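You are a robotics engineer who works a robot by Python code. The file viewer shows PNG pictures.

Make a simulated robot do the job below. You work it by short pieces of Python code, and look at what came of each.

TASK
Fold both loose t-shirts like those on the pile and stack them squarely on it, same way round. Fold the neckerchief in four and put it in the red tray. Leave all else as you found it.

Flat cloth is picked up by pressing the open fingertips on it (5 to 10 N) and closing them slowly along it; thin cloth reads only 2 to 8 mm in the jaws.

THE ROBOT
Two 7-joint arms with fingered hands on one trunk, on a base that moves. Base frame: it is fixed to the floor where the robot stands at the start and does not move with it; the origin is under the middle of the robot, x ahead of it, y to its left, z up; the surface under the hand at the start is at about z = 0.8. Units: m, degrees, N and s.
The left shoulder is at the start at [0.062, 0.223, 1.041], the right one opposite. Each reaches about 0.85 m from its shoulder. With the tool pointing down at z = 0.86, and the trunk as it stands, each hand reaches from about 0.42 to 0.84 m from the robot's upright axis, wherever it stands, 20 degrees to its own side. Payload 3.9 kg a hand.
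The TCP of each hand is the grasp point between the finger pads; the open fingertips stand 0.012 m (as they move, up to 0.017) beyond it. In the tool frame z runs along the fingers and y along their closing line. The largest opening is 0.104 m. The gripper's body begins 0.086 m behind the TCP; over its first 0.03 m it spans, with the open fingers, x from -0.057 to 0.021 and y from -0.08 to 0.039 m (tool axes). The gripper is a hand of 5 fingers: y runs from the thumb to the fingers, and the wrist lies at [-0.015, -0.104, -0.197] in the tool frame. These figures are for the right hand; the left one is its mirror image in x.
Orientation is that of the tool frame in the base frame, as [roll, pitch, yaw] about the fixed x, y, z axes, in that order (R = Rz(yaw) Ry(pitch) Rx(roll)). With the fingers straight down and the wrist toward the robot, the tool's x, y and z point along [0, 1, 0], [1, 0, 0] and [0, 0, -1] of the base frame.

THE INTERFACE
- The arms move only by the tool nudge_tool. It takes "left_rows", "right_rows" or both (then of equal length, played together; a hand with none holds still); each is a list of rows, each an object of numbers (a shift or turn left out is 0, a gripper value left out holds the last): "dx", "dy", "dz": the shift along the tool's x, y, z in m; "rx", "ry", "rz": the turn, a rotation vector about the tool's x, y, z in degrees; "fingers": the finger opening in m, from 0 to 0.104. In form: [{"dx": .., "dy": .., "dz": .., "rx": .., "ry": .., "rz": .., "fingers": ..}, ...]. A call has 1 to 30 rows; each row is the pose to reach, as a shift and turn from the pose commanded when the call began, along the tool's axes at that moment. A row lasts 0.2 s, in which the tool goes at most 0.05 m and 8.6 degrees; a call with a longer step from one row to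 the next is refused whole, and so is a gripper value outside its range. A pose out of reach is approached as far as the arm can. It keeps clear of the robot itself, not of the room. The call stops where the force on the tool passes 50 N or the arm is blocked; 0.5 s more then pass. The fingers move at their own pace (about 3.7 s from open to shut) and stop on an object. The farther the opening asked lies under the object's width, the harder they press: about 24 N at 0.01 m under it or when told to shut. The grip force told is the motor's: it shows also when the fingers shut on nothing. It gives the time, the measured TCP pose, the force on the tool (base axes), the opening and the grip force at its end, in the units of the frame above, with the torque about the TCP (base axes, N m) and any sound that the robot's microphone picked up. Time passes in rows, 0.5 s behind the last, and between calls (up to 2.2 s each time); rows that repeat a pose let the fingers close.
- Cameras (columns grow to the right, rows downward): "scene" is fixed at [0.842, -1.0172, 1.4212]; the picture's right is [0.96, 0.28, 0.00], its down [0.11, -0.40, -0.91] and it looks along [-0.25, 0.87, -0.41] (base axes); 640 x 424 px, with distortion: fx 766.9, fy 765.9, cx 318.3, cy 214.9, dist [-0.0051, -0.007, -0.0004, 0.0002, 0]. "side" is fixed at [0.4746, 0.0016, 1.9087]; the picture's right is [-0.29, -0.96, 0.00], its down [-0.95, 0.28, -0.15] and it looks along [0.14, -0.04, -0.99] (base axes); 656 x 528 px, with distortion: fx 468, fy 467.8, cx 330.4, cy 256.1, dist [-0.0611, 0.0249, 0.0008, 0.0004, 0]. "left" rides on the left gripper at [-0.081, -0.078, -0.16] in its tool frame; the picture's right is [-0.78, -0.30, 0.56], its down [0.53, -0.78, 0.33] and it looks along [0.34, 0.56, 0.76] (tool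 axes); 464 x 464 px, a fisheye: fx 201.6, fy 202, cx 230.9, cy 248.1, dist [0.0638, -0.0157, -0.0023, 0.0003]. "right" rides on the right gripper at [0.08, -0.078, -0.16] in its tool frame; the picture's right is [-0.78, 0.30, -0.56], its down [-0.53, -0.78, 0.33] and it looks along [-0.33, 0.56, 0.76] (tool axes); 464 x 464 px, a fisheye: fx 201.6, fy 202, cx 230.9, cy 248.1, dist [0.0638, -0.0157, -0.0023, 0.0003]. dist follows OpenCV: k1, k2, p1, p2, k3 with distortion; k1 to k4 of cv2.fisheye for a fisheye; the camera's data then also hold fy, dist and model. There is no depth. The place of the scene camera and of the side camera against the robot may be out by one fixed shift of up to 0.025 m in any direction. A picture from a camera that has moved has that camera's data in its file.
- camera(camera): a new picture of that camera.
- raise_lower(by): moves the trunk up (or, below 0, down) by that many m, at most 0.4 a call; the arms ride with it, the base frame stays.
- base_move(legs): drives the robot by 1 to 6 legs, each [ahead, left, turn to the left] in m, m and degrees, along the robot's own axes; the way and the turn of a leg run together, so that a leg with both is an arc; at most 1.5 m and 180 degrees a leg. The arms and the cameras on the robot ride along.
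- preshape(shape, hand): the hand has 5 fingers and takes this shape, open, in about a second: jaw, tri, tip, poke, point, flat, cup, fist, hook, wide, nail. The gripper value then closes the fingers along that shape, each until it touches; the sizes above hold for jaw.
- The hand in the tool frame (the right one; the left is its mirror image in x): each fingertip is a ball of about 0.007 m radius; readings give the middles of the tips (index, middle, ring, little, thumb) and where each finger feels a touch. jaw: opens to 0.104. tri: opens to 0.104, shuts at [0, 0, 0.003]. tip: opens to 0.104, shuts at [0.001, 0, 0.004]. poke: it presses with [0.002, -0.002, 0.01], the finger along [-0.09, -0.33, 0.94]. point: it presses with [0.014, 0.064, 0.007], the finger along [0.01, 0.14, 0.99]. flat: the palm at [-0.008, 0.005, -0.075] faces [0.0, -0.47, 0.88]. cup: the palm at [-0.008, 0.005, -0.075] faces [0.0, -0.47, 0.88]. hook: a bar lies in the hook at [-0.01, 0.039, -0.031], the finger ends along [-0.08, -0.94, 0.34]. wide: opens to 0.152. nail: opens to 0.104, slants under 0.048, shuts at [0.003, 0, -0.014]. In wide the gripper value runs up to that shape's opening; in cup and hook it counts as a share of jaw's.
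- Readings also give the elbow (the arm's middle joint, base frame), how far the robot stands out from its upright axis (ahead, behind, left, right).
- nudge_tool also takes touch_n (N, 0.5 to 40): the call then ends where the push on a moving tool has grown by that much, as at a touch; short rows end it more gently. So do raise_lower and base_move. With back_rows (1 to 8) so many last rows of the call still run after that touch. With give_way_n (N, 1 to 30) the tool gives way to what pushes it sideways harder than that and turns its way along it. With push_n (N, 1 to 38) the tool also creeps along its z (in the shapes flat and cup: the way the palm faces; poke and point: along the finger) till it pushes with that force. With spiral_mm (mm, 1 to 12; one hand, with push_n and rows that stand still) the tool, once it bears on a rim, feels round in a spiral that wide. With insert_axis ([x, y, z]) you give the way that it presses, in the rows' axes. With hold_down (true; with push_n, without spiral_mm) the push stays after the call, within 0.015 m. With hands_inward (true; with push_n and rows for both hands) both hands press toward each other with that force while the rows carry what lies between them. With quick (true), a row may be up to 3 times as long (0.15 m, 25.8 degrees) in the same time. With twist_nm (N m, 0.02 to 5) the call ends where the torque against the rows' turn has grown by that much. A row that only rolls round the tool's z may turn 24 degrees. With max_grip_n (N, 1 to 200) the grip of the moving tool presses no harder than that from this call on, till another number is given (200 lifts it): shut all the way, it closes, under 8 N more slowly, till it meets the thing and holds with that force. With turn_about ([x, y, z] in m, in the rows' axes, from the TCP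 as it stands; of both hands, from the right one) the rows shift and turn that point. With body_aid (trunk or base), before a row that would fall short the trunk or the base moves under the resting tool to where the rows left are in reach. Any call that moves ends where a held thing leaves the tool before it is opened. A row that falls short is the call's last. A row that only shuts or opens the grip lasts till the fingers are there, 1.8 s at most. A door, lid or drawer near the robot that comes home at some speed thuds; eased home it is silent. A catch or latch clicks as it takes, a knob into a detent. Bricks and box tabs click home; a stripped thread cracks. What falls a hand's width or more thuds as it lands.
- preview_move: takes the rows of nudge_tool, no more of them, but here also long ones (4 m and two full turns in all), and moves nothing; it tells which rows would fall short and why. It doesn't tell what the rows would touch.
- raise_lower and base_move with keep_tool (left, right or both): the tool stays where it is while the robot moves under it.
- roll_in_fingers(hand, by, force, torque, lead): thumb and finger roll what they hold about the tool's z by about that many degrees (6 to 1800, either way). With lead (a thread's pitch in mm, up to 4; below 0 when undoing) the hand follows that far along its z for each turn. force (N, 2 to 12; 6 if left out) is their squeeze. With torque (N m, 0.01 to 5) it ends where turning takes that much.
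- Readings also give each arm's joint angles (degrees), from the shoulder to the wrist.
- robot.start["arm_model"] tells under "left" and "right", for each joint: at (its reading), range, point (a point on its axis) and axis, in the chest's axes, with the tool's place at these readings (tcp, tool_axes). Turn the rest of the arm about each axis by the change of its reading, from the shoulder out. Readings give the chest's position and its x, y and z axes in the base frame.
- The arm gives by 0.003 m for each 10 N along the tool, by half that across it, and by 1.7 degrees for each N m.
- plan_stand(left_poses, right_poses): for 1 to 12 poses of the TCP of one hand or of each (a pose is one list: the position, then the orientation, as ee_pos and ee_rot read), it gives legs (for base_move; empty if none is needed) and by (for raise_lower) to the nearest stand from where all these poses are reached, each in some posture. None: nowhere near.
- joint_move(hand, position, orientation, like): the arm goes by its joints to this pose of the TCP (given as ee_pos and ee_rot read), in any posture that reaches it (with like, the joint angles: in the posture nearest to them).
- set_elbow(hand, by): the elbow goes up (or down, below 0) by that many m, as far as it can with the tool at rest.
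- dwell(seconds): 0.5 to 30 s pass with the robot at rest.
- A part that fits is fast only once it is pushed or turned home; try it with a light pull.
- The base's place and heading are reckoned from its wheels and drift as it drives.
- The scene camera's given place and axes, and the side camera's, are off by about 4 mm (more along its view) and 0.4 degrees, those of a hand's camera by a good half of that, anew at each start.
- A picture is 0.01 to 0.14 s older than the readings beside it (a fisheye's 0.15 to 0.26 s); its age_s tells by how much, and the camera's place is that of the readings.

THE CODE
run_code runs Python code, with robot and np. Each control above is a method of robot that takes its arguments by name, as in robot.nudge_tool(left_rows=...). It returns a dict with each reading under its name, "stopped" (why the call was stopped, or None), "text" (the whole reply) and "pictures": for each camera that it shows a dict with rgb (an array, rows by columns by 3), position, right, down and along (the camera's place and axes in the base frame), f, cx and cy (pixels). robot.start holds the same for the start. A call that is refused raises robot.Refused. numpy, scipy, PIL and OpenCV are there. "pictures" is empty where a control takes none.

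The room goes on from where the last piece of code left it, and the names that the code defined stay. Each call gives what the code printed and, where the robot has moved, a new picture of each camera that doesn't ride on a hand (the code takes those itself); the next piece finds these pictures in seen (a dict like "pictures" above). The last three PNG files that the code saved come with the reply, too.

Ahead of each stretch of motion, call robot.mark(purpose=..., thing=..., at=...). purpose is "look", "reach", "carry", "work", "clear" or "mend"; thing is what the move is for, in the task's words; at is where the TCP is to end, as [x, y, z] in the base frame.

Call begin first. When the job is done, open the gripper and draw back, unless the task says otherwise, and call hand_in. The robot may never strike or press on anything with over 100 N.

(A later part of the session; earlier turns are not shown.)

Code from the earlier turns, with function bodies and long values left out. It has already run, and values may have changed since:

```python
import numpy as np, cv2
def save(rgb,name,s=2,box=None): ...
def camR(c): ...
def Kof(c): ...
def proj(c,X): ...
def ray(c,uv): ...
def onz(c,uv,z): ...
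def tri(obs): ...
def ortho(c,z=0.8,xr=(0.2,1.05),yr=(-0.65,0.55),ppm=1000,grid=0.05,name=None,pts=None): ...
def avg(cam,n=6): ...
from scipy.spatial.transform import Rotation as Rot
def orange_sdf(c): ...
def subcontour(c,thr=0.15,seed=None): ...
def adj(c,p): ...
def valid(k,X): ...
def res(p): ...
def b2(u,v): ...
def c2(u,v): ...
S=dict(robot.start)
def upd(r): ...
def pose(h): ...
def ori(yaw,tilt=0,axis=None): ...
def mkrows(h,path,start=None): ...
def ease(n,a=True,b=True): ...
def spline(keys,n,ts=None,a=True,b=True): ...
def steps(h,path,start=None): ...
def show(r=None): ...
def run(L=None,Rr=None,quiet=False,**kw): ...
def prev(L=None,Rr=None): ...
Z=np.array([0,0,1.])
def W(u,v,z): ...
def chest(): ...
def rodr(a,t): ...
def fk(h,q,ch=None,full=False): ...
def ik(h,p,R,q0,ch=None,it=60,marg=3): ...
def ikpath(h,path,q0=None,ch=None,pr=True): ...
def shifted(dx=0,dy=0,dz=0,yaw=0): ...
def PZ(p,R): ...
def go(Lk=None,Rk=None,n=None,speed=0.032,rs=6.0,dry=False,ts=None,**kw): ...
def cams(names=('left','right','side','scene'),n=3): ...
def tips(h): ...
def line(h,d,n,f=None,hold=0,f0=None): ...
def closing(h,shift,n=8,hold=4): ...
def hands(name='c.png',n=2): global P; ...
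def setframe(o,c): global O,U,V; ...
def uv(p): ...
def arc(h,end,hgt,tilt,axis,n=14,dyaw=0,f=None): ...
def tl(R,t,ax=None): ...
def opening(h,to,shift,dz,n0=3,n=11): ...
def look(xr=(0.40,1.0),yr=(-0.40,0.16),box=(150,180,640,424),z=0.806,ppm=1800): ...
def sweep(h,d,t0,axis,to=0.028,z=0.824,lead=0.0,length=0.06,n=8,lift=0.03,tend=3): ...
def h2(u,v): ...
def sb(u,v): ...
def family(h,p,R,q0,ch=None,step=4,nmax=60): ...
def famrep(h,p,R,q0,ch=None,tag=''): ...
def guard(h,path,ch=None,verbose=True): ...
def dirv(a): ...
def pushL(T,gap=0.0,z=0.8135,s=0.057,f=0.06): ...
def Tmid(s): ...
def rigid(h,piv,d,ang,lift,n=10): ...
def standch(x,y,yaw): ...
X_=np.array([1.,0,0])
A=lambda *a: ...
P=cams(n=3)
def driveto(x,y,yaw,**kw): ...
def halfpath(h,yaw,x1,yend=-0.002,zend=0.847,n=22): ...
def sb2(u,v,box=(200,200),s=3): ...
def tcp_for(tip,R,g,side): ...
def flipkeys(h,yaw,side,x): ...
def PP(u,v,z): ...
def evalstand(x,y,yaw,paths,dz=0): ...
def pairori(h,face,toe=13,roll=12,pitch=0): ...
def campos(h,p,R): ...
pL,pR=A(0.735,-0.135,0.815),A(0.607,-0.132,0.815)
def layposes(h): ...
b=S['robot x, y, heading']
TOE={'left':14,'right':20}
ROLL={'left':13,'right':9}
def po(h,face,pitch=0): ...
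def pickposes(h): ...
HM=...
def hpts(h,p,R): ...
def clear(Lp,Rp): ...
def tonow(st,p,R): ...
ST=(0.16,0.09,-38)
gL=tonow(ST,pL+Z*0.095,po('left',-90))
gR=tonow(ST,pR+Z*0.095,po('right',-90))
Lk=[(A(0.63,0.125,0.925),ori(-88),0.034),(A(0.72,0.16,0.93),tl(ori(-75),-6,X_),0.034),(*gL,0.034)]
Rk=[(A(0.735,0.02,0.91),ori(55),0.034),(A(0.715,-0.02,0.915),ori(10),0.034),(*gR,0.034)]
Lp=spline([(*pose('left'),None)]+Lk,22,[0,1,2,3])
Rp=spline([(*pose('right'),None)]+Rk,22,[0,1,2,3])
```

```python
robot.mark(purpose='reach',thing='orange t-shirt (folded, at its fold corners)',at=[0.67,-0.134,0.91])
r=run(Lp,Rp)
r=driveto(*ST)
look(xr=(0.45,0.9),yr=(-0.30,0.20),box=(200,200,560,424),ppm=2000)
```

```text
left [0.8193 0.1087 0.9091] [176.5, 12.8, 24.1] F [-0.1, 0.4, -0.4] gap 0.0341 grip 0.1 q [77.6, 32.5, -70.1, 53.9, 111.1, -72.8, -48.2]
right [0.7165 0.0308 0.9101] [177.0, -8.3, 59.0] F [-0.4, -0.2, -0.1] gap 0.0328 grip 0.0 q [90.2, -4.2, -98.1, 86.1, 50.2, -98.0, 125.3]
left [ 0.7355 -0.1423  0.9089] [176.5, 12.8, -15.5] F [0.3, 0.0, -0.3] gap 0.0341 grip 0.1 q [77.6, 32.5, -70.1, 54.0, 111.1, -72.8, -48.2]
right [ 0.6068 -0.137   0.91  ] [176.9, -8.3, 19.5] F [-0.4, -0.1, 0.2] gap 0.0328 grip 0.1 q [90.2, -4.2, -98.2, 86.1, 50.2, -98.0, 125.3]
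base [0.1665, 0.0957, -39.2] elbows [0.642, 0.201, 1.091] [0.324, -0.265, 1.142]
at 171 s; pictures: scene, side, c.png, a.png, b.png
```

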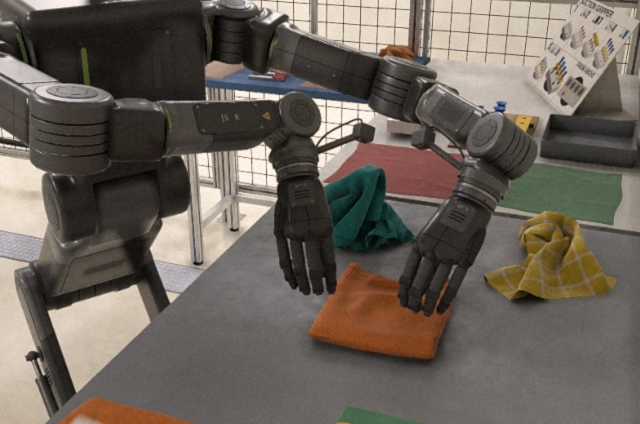

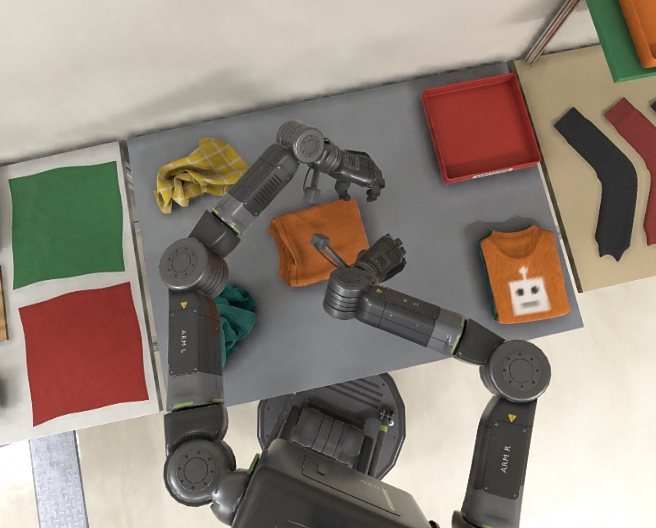

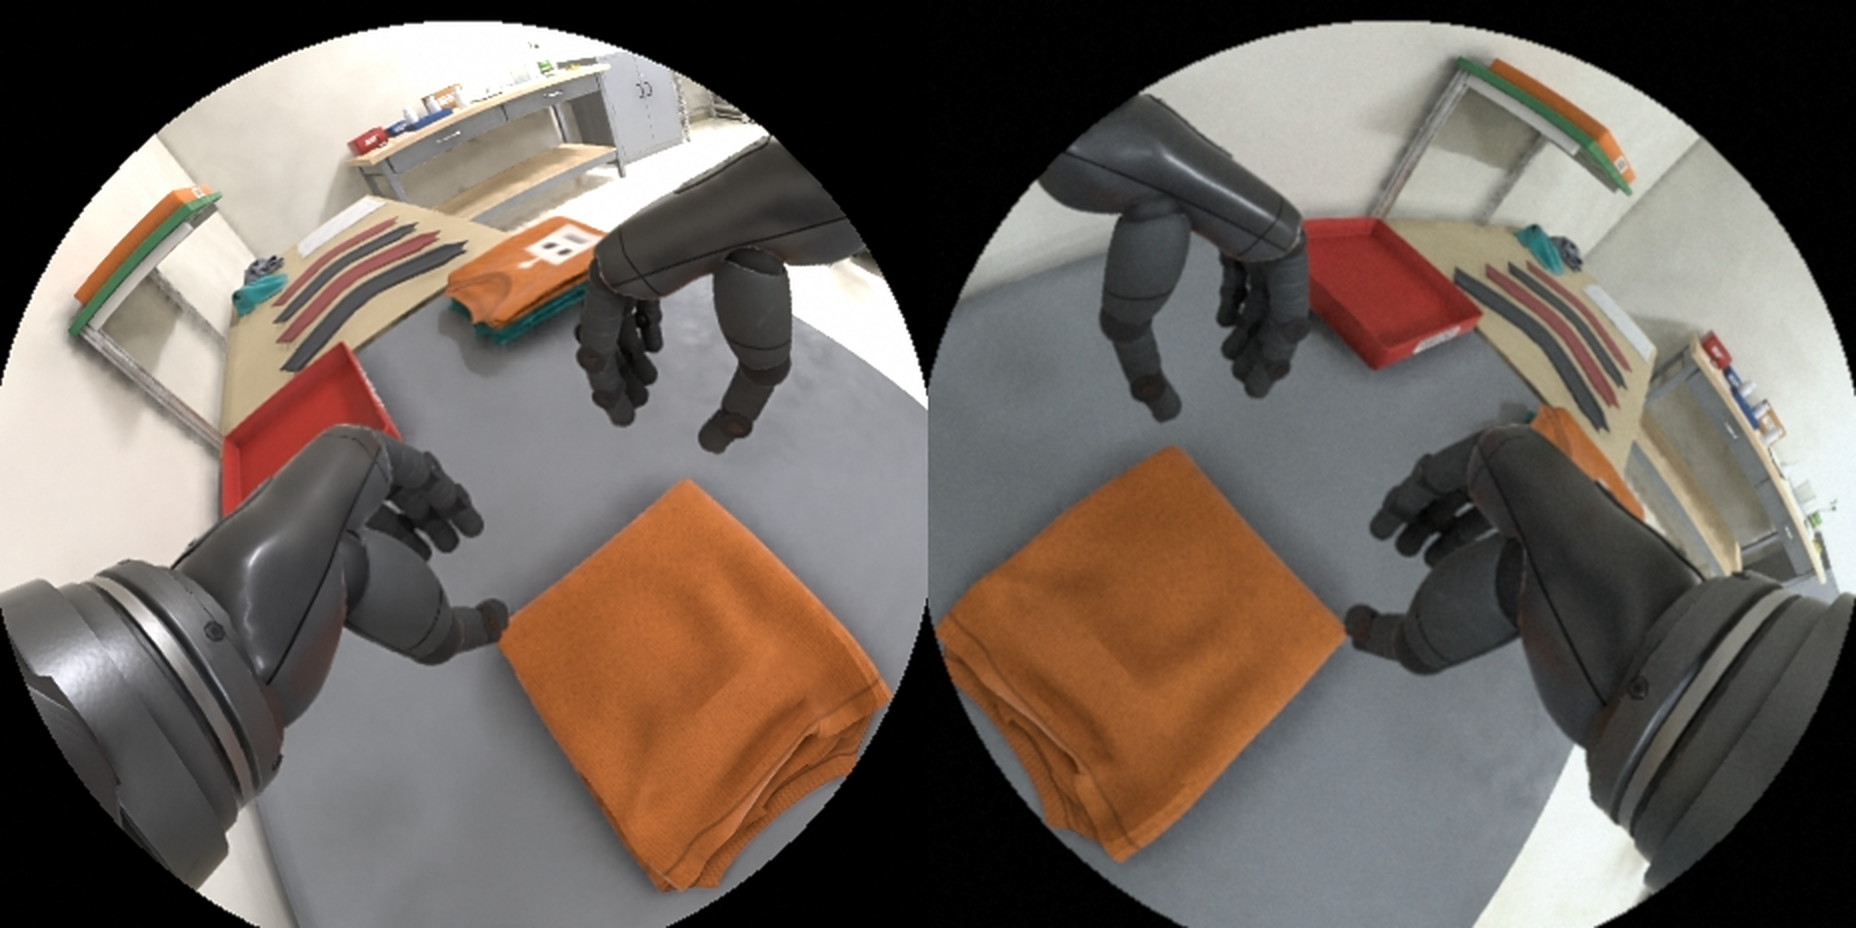

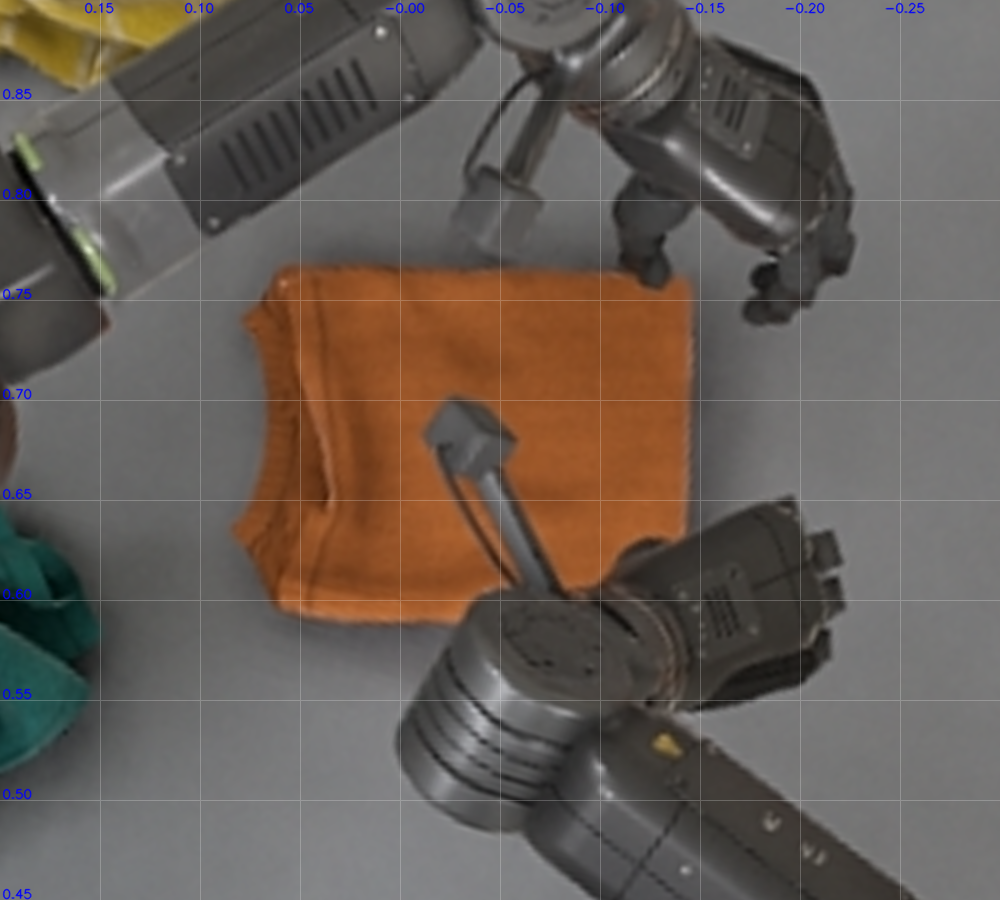

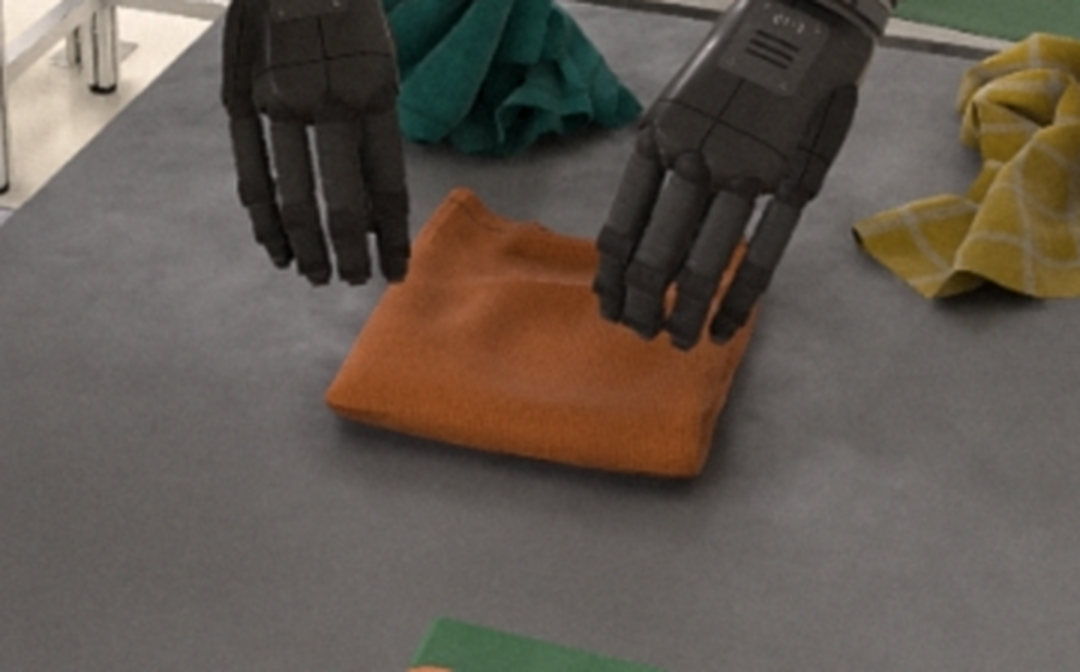

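```python
print('near',tri([(P['left'],h2(686,479)),(P['right'],h2(1348,634))]))
print('far',tri([(P['left'],h2(497,634)),(P['right'],h2(1174,446))]))
for z in (0.815,0.822):
    print(z,np.round(onz(P['left'],[h2(686,479),h2(600,553),h2(520,612),h2(500,645)],z),3),np.round(onz(P['right'],[h2(1348,634),h2(1260,538),h2(1174,446)],z),3))
print(tips('left'),tips('right'))
```

```text
near (array([ 0.5844, -0.1378,  0.8201]), [array([0.3, 0.4]), array([ 0.3, -0.4])])
far (array([ 0.7507, -0.1314,  0.8453]), [array([0.1, 0.2]), array([ 0.1, -0.1])])
0.815 [[ 0.582 -0.14   0.815]
 [ 0.666 -0.142  0.815]
 [ 0.734 -0.145  0.815]
 [ 0.758 -0.135  0.815]] [[ 0.584 -0.139  0.815]
 [ 0.673 -0.144  0.815]
 [ 0.766 -0.144  0.815]]
0.822 [[ 0.585 -0.138  0.822]
 [ 0.667 -0.139  0.822]
 [ 0.733 -0.143  0.822]
 [ 0.757 -0.133  0.822]] [[ 0.585 -0.136  0.822]
 [ 0.672 -0.141  0.822]
 [ 0.763 -0.141  0.822]]
[[ 0.7221 -0.1639  0.9073]
 [ 0.7388 -0.1679  0.9036]
 [ 0.7555 -0.1733  0.904 ]
 [ 0.7726 -0.1794  0.9138]
 [ 0.7411 -0.1182  0.9049]] [[ 0.6205 -0.1582  0.908 ]
 [ 0.6048 -0.1639  0.9061]
 [ 0.5889 -0.17    0.9065]
 [ 0.574  -0.1767  0.9176]
 [ 0.5991 -0.1134  0.9063]]
at 171 s; pictures: none, as the robot has not moved
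```

```python
tL=A(0.735,-0.1345,0.822); tR=A(0.611,-0.1315,0.820)
Lp=spline([(*pose('left'),None),(tL+Z*0.02,po('left',-90),None),(tL,po('left',-90),None)],8); Rp=spline([(*pose('right'),None),(tR+Z*0.02,po('right',-90),None),(tR,po('right',-90),None)],8)
Lp+=[Lp[-1]]*4; Rp+=[Rp[-1]]*4
ok=guard('left',Lp) and guard('right',Rp); r=prev(Lp,Rp)
if ok and 'every row' in r['text']:
    robot.mark(purpose='reach',thing='orange t-shirt (folded, at its fold corners)',at=[0.67,-0.133,0.816])
    r=run(Lp[:8],Rp[:8])
    r=run(line('left',[0,0,0],1,hold=3),line('right',[0,0,0],1,hold=3),push_n=7)
    print(tips('left'),tips('right')); hands()
```

```text
left margins [ 93  53  76  46  53  42 116] elbow z>=1.05 wrist z>=1.01 err 0.000 end q [ 70  30 -70  48 111 -67 -56]
right margins [ 81  16  43  59 115  18  45] elbow z>=1.08 wrist z>=1.01 err 0.000 end q [  80   -7 -104   79   41  -91  127]
every row is in reach
left fingertips at the last pose, as now bent (base frame): [[0.723, -0.156, 0.821], [0.739, -0.16, 0.817], [0.756, -0.165, 0.817], [0.771, -0.171, 0.827], [0.74, -0.11, 0.818]]
right fingertips at the last pose, as now bent (base frame): [[0.625, -0.152, 0.818], [0.609, -0.158, 0.816], [0.594, -0.165, 0.816], [0.579, -0.171, 0.827], [0.603, -0.108, 0.816]]
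left [ 0.7348 -0.1342  0.8227] [176.7, 12.7, -14.5] F [0.4, 0.2, 1.4] gap 0.0341 grip 0.0 q [69.7, 30.6, -69.9, 49.1, 110.3, -67.3, -55.5]
right [ 0.611  -0.1315  0.8212] [177.1, -8.5, 19.9] F [-0.3, 0.1, 2.1] gap 0.0325 grip 0.1 q [72.1, -5.3, -93.7, 79.3, 31.0, -96.9, 119.7]
left [ 0.7341 -0.1348  0.8202] [176.8, 12.6, -14.6] F [0.5, 0.9, 6.1] gap 0.0346 grip 0.1 q [69.5, 30.3, -69.8, 48.6, 110.1, -67.2, -55.8]
right [ 0.6114 -0.1313  0.8193] [177.2, -8.6, 19.9] F [-0.8, -0.1, 5.9] gap 0.0343 grip 0.0 q [71.9, -5.3, -93.7, 78.9, 30.9, -96.5, 119.6]
[[ 0.721  -0.1566  0.8185]
 [ 0.7378 -0.1604  0.8148]
 [ 0.7546 -0.1654  0.8152]
 [ 0.7717 -0.1714  0.8251]
 [ 0.7389 -0.1105  0.8155]] [[ 0.6253 -0.1524  0.8173]
 [ 0.6096 -0.1582  0.8152]
 [ 0.5938 -0.1644  0.8155]
 [ 0.5789 -0.1713  0.8265]
 [ 0.6039 -0.1084  0.815 ]]
at 175 s; pictures: scene, side, c.png
```

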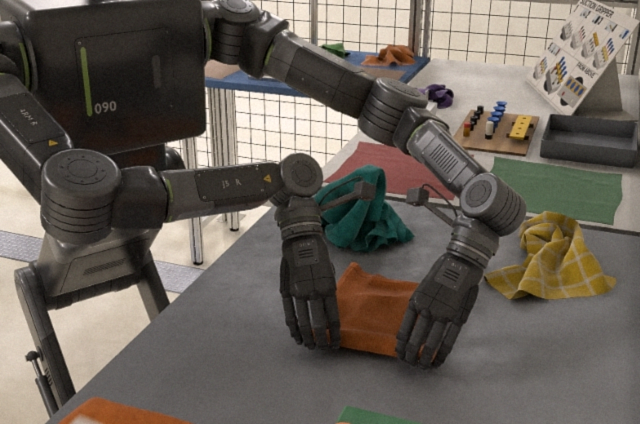

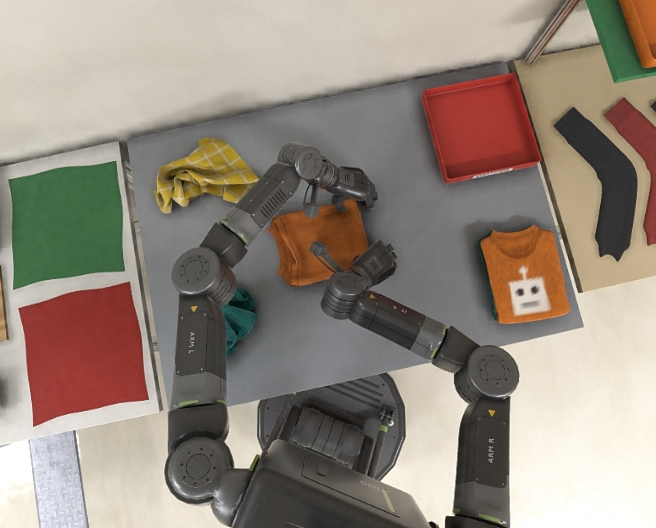

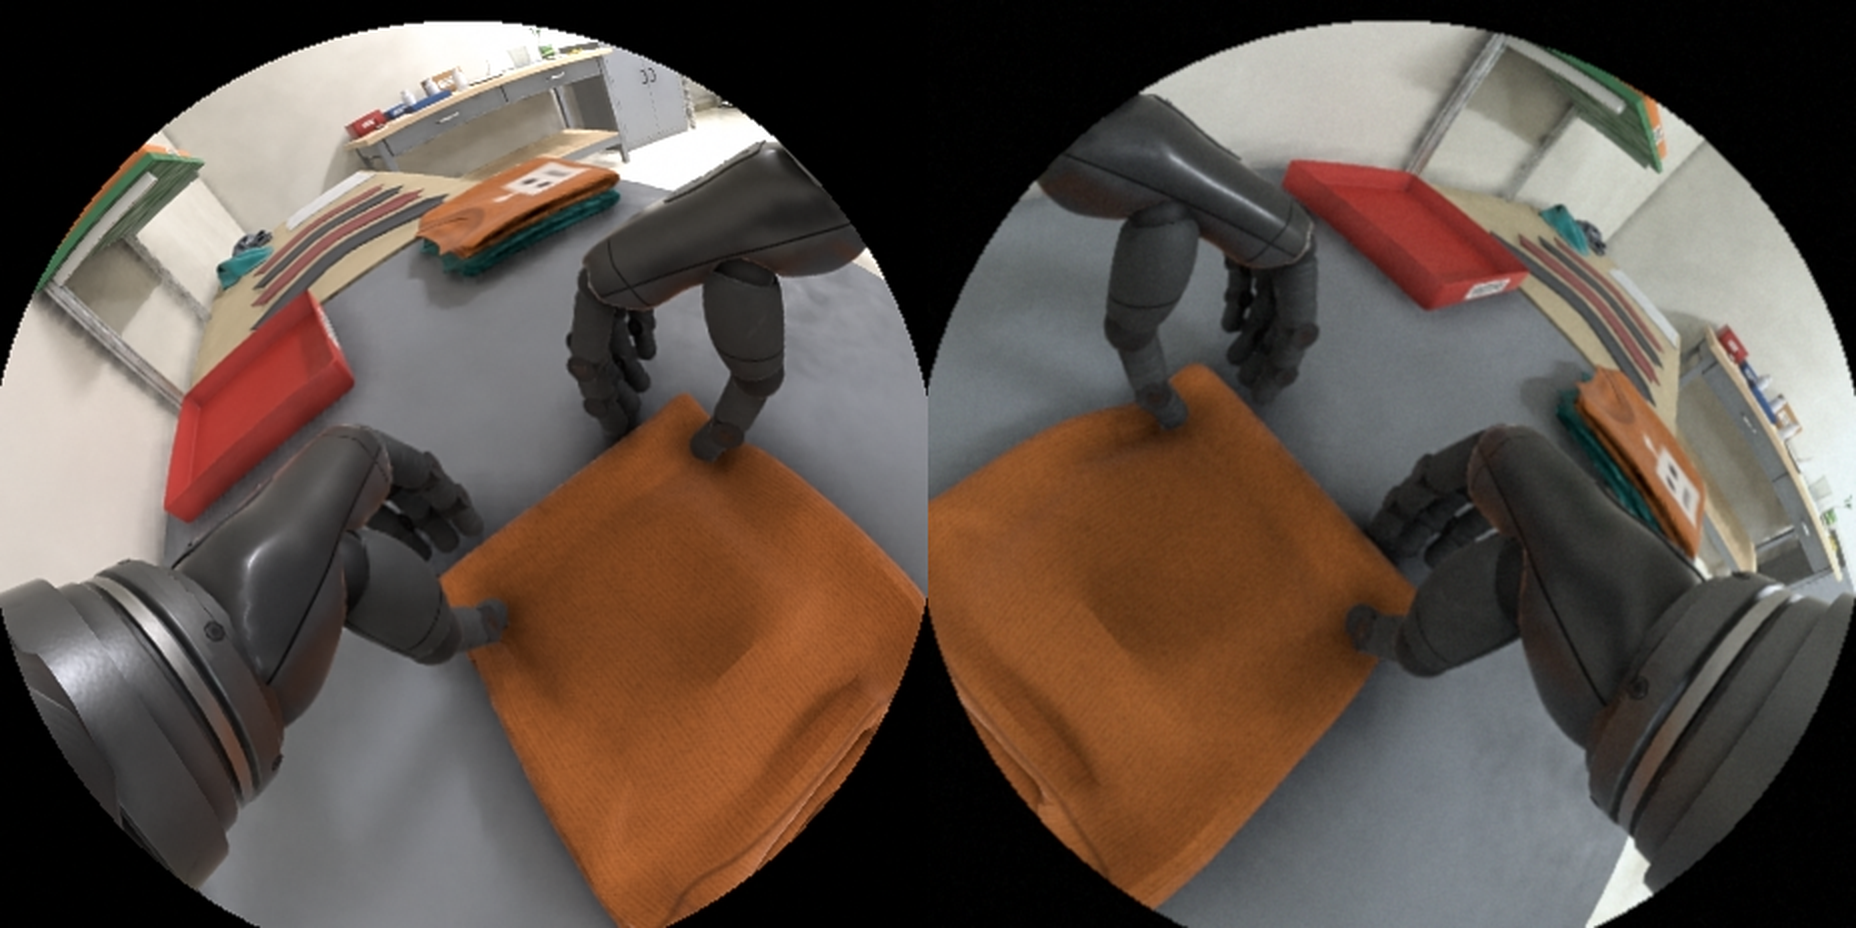

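```python
def scoop(h,face,p0,p1,gend=0.010,n=8,pre=2,hold=4):
    p,R=pose(h); g=S[h+'_finger_gap']; T=p+R.apply([0,-(g/2+0.008),0.003]); out=[]
    ax=dirv(face+90)
    for i in range(1,pre+1):
        Q=Rot.from_rotvec(np.radians(p0*i/pre)*ax)*R; out.append((T-Q.apply([0,-(g/2+0.008),0.003]),Q,None))
    for s in np.arange(1,n+1)/n:
        Q=Rot.from_rotvec(np.radians(p0+(p1-p0)*s)*ax)*R; gg=g*(1-s)
        out.append((T-Q.apply([0,-(g*(1-s)/2+0.008),0.003]),Q,gg if gg>0.011 else 0.0))
    return out+[out[-1]]*hold
Lp=scoop('left',-90,6,10); Rp=scoop('right',-90,6,10)
print(Lp[1][0]+Lp[1][1].apply([0,0.0245,0.004]),Lp[-1][0],Rp[-1][0])
ok=guard('left',Lp) and guard('right',Rp); r=prev(Lp,Rp)
if ok and 'every row' in r['text']:
    robot.mark(purpose='work',thing='orange t-shirt (pinch the fold corners)',at=[0.67,-0.118,0.818])
    r=run(Lp,Rp,push_n=7,max_grip_n=12)
    print(tips('left'),tips('right')); look(xr=(0.45,0.9),yr=(-0.30,0.20),box=(200,200,560,424),ppm=2000)
```

```text
[ 0.7273 -0.1585  0.8126] [ 0.7383 -0.1185  0.8179] [ 0.6057 -0.1156  0.8171]
left margins [ 97  49  73  40  55  41 117] elbow z>=1.05 wrist z>=1.01 err 0.000 end q [ 73  27 -74  42 107 -74 -52]
right margins [ 99  19  55  63 129  20  53] elbow z>=1.03 wrist z>=1.01 err 0.000 end q [ 69  -2 -88  81  35 -93 119]
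every row is in reach
left fingertips at the last pose, as now bent (base frame): [[0.726, -0.139, 0.81], [0.742, -0.143, 0.806], [0.759, -0.147, 0.805], [0.774, -0.155, 0.814], [0.743, -0.094, 0.815]]
right fingertips at the last pose, as now bent (base frame): [[0.62, -0.136, 0.809], [0.604, -0.141, 0.806], [0.588, -0.148, 0.805], [0.574, -0.156, 0.814], [0.598, -0.092, 0.814]]
left [ 0.7363 -0.1201  0.8158] [-173.5, 14.8, -12.0] F [-1.3, -1.3, 7.0] gap 0.0104 grip 12.4 q [72.7, 27.5, -73.7, 44.4, 105.9, -72.7, -50.8]
right [ 0.6067 -0.1165  0.8145] [-173.6, -11.6, 18.3] F [0.9, -1.5, 6.4] gap 0.0133 grip 11.7 q [69.5, -2.5, -88.9, 81.3, 34.4, -92.8, 119.3]
  > left_touch: [-, -, [0.0318, 0.0053, 0.007], -, -]
  > right_touch: [-, [-0.0154, 0.0107, 0.0116], -, -, -]
[[ 0.7273 -0.1278  0.8124]
 [ 0.7436 -0.1328  0.8088]
 [ 0.7608 -0.1324  0.8081]
 [ 0.7781 -0.1383  0.8158]
 [ 0.7363 -0.112   0.8166]] [[ 0.6176 -0.1255  0.8104]
 [ 0.6009 -0.1313  0.8088]
 [ 0.5839 -0.1321  0.8083]
 [ 0.5681 -0.1403  0.8154]
 [ 0.6063 -0.1105  0.8155]]
at 178 s; pictures: scene, side, c.png, a.png, b.png
```

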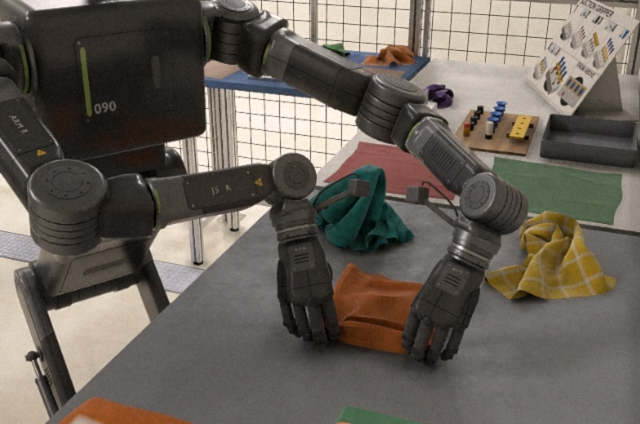

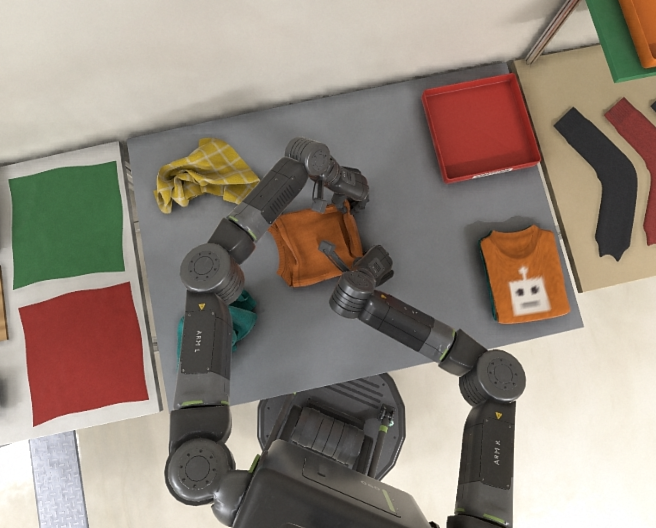

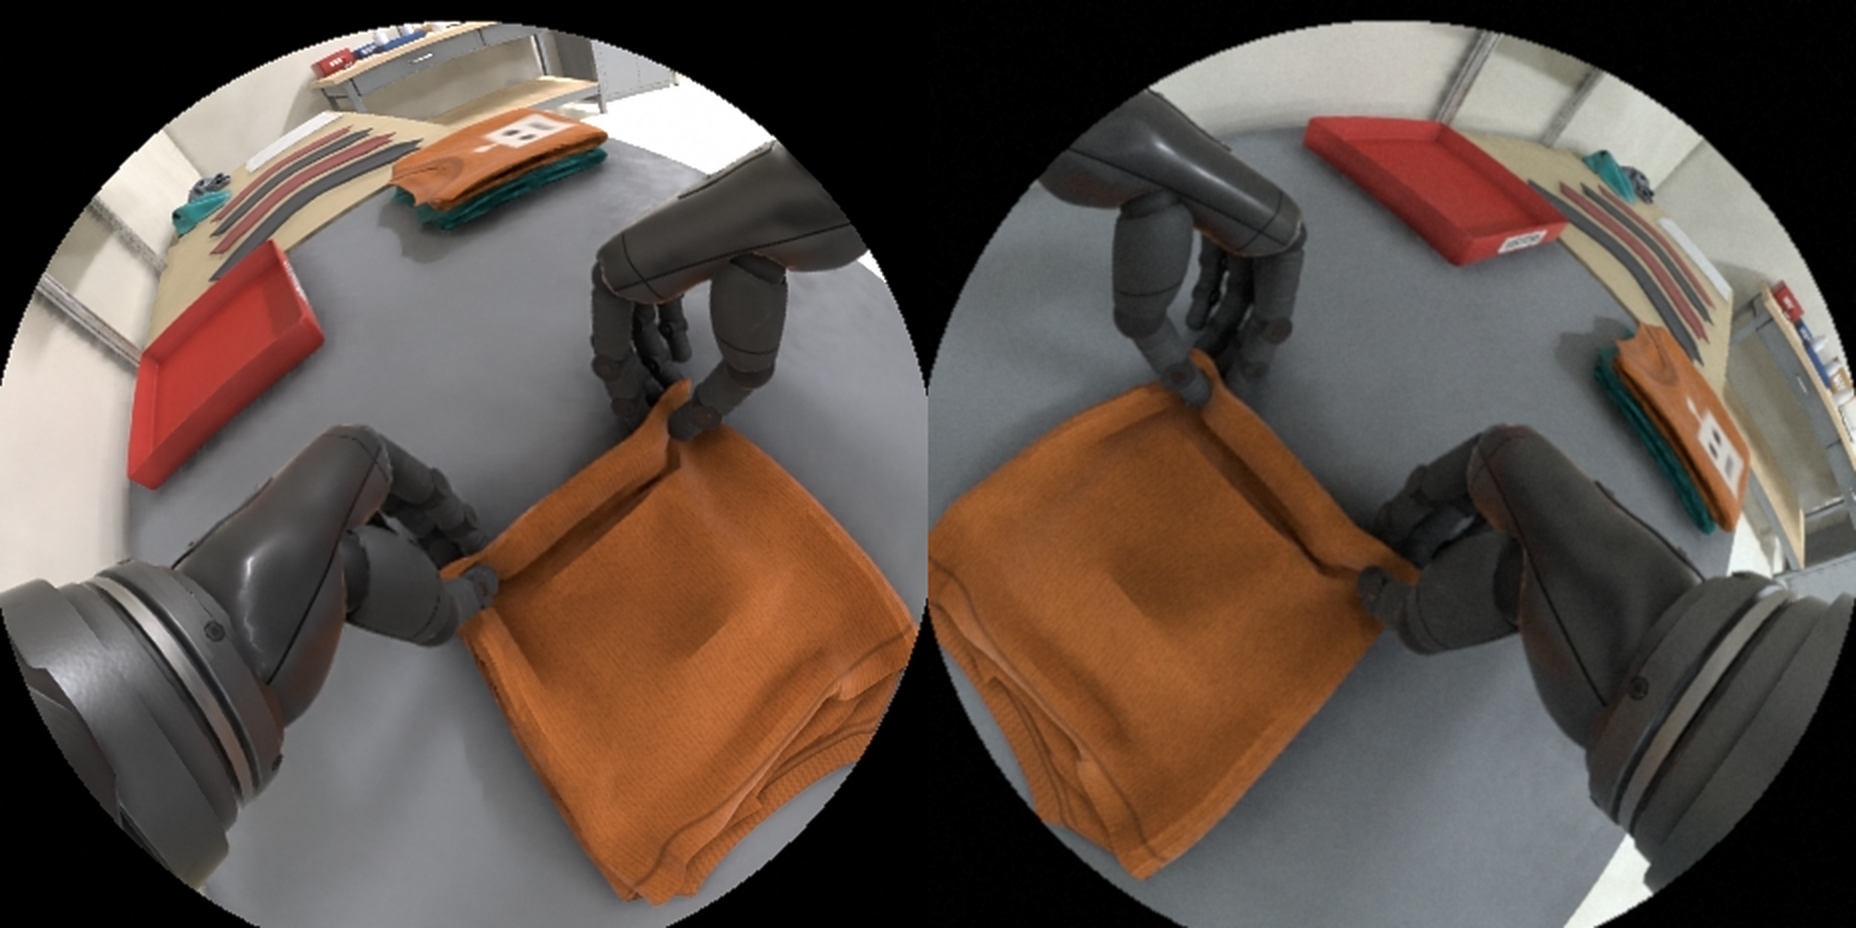

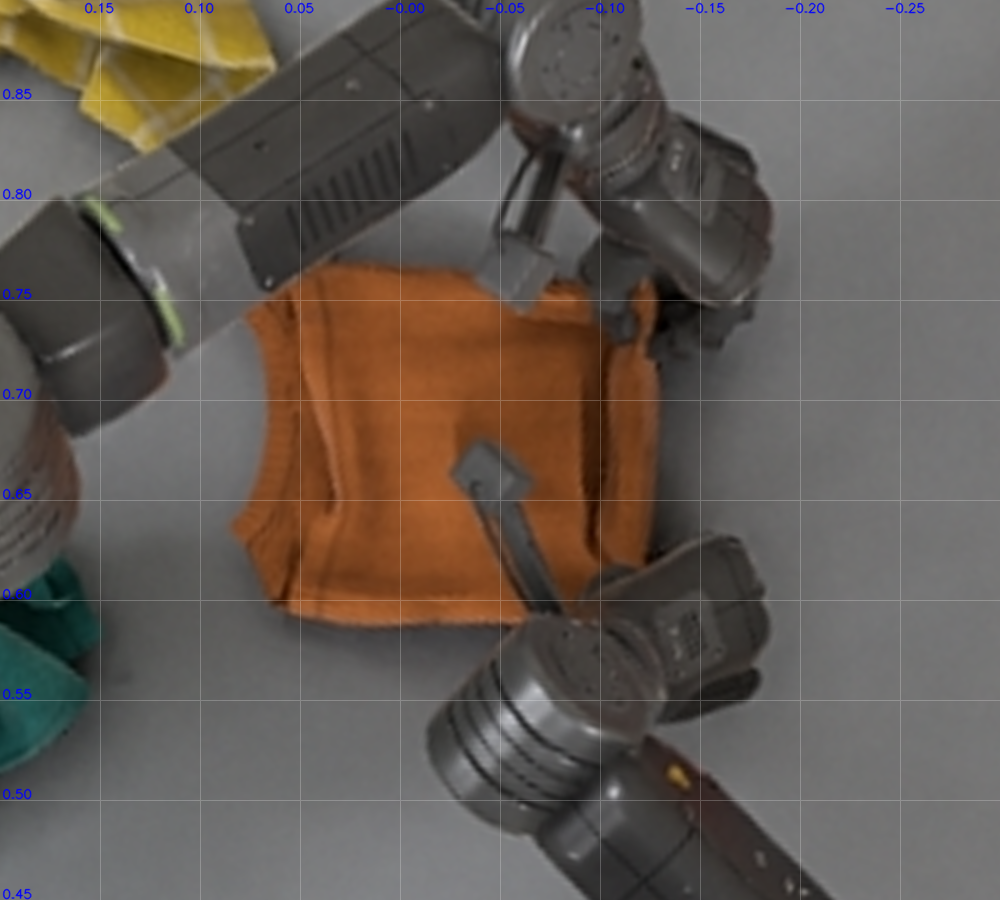

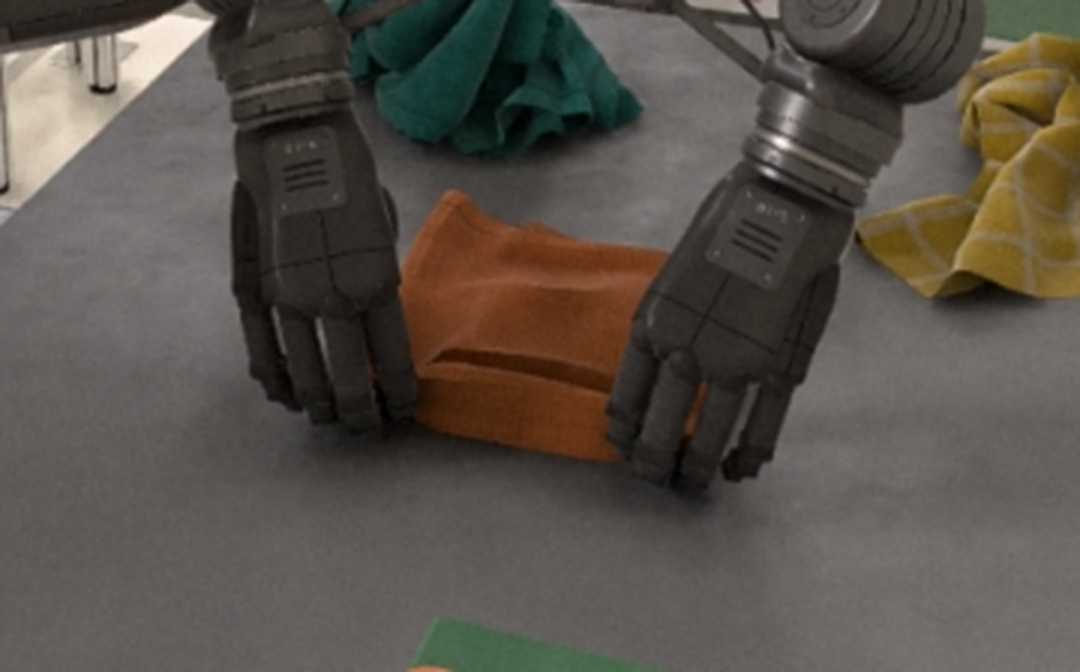

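```python
ST2=(-0.06,-0.388,-9)
pl,Rl=pose('left'); pr_,Rr_=pose('right'); c0=(pl+pr_)/2; half=np.linalg.norm(pl-pr_)/2
face0=np.degrees(np.arctan2(*(pl-pr_)[[1,0]]))-90; print(c0,half,face0)
def pairkeys(lst,half):
    L=[];R=[]
    for c,face,pitch in lst:
        L.append((c+dirv(face+90)*half,po('left',face,pitch),None)); R.append((c-dirv(face+90)*half,po('right',face,pitch),None))
    return L,R
cend,_=tonow(ST2,PP(0.255,0,1.085),Rot.identity()); fend=S['robot x, y, heading'][2]; print(cend,fend)
Lk,Rk=pairkeys([(c0+A(0,0.012,0.055),-90,-8),(c0+A(0,0.05,0.135),-86,-5),(c0+A(0,0.075,0.21),-76,-2),(c0+A(0.005,0.03,0.262),-62,0),(c0+A(0.02,-0.09,0.272),-48,0),(cend,fend,0)],half)
Lp=spline([(pl,Rl,None)]+Lk,30); Rp=spline([(pr_,Rr_,None)]+Rk,30)
print(steps('left',Lp),steps('right',Rp),clear(Lp,Rp).min())
ok=guard('left',Lp) and guard('right',Rp); r=prev(Lp,Rp)
```

```text
[ 0.6715 -0.1183  0.8152] 0.06482825387128667 -91.59114027119459
[ 0.6972 -0.3379  1.085 ] -39.2
[np.float64(0.025082272063804034), np.float64(3.8275480332278313)] [np.float64(0.026468520667077902), np.float64(4.051726335881169)] 0.035
left margins [ 72  41  70  42  54  39 121] elbow z>=1.06 wrist z>=1.02 err 0.000 end q [ 98  18 -77  54  80 -63  27]
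right margins [75 14 58 50 99 10 52] elbow z>=1.03 wrist z>=1.02 err 0.000 end q [ 90  13 -57  52  65 -73  16]
every row is in reach
left fingertips at the last pose, as now bent (base frame): [[0.74, -0.299, 1.078], [0.754, -0.29, 1.075], [0.765, -0.276, 1.074], [0.779, -0.266, 1.083], [0.732, -0.282, 1.079]]
right fingertips at the last pose, as now bent (base frame): [[0.671, -0.386, 1.078], [0.665, -0.402, 1.077], [0.655, -0.415, 1.077], [0.65, -0.433, 1.087], [0.651, -0.384, 1.081]]
at 178 s; pictures: scene, side
```

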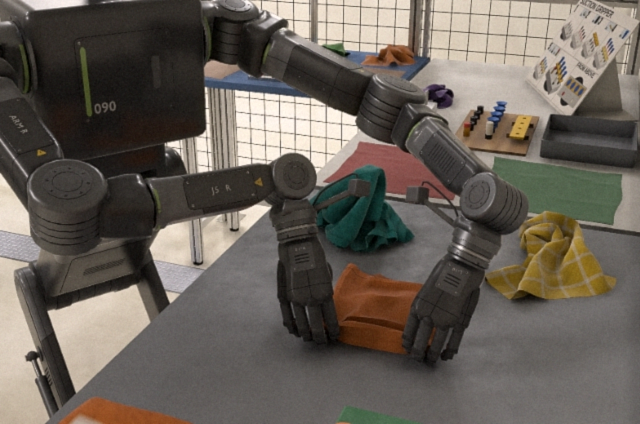

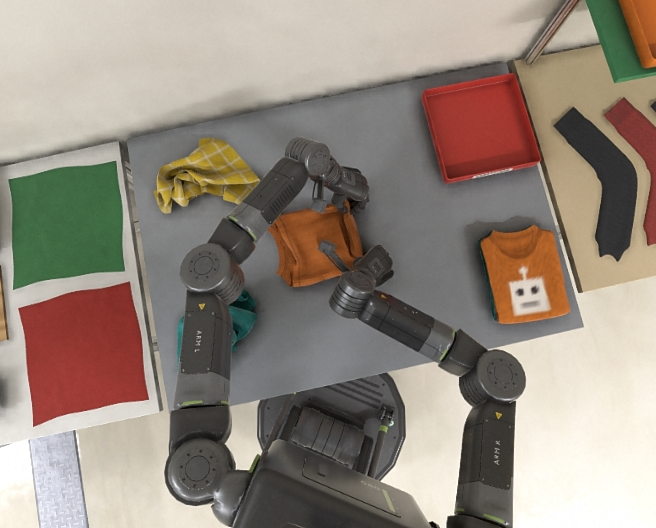

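```python
robot.mark(purpose='carry',thing='orange t-shirt (folded) to the pile',at=[0.385,-0.459,0.86])
k=[i for i,q in enumerate(Lp) if q[0][2]>0.91][0]+1; print(k)
r=run(Lp[:k],Rp[:k])
look(xr=(0.45,0.9),yr=(-0.30,0.20),box=(200,160,560,424),ppm=2000)
```

```text
8
left [ 0.7368 -0.077   0.9197] [-176.9, 14.0, -10.5] F [-1.2, 0.3, -0.3] gap 0.0039 grip 5.2 q [77.3, 42.2, -69.9, 66.0, 107.4, -75.9, -38.7]
right [ 0.6057 -0.0785  0.9282] [-177.6, -10.7, 22.6] F [1.5, 0.5, -0.7] gap 0.0117 grip 5.3 q [85.9, -7.1, -89.7, 87.6, 48.3, -101.1, 122.6]
at 180 s; pictures: scene, side, c.png, a.png, b.png
```

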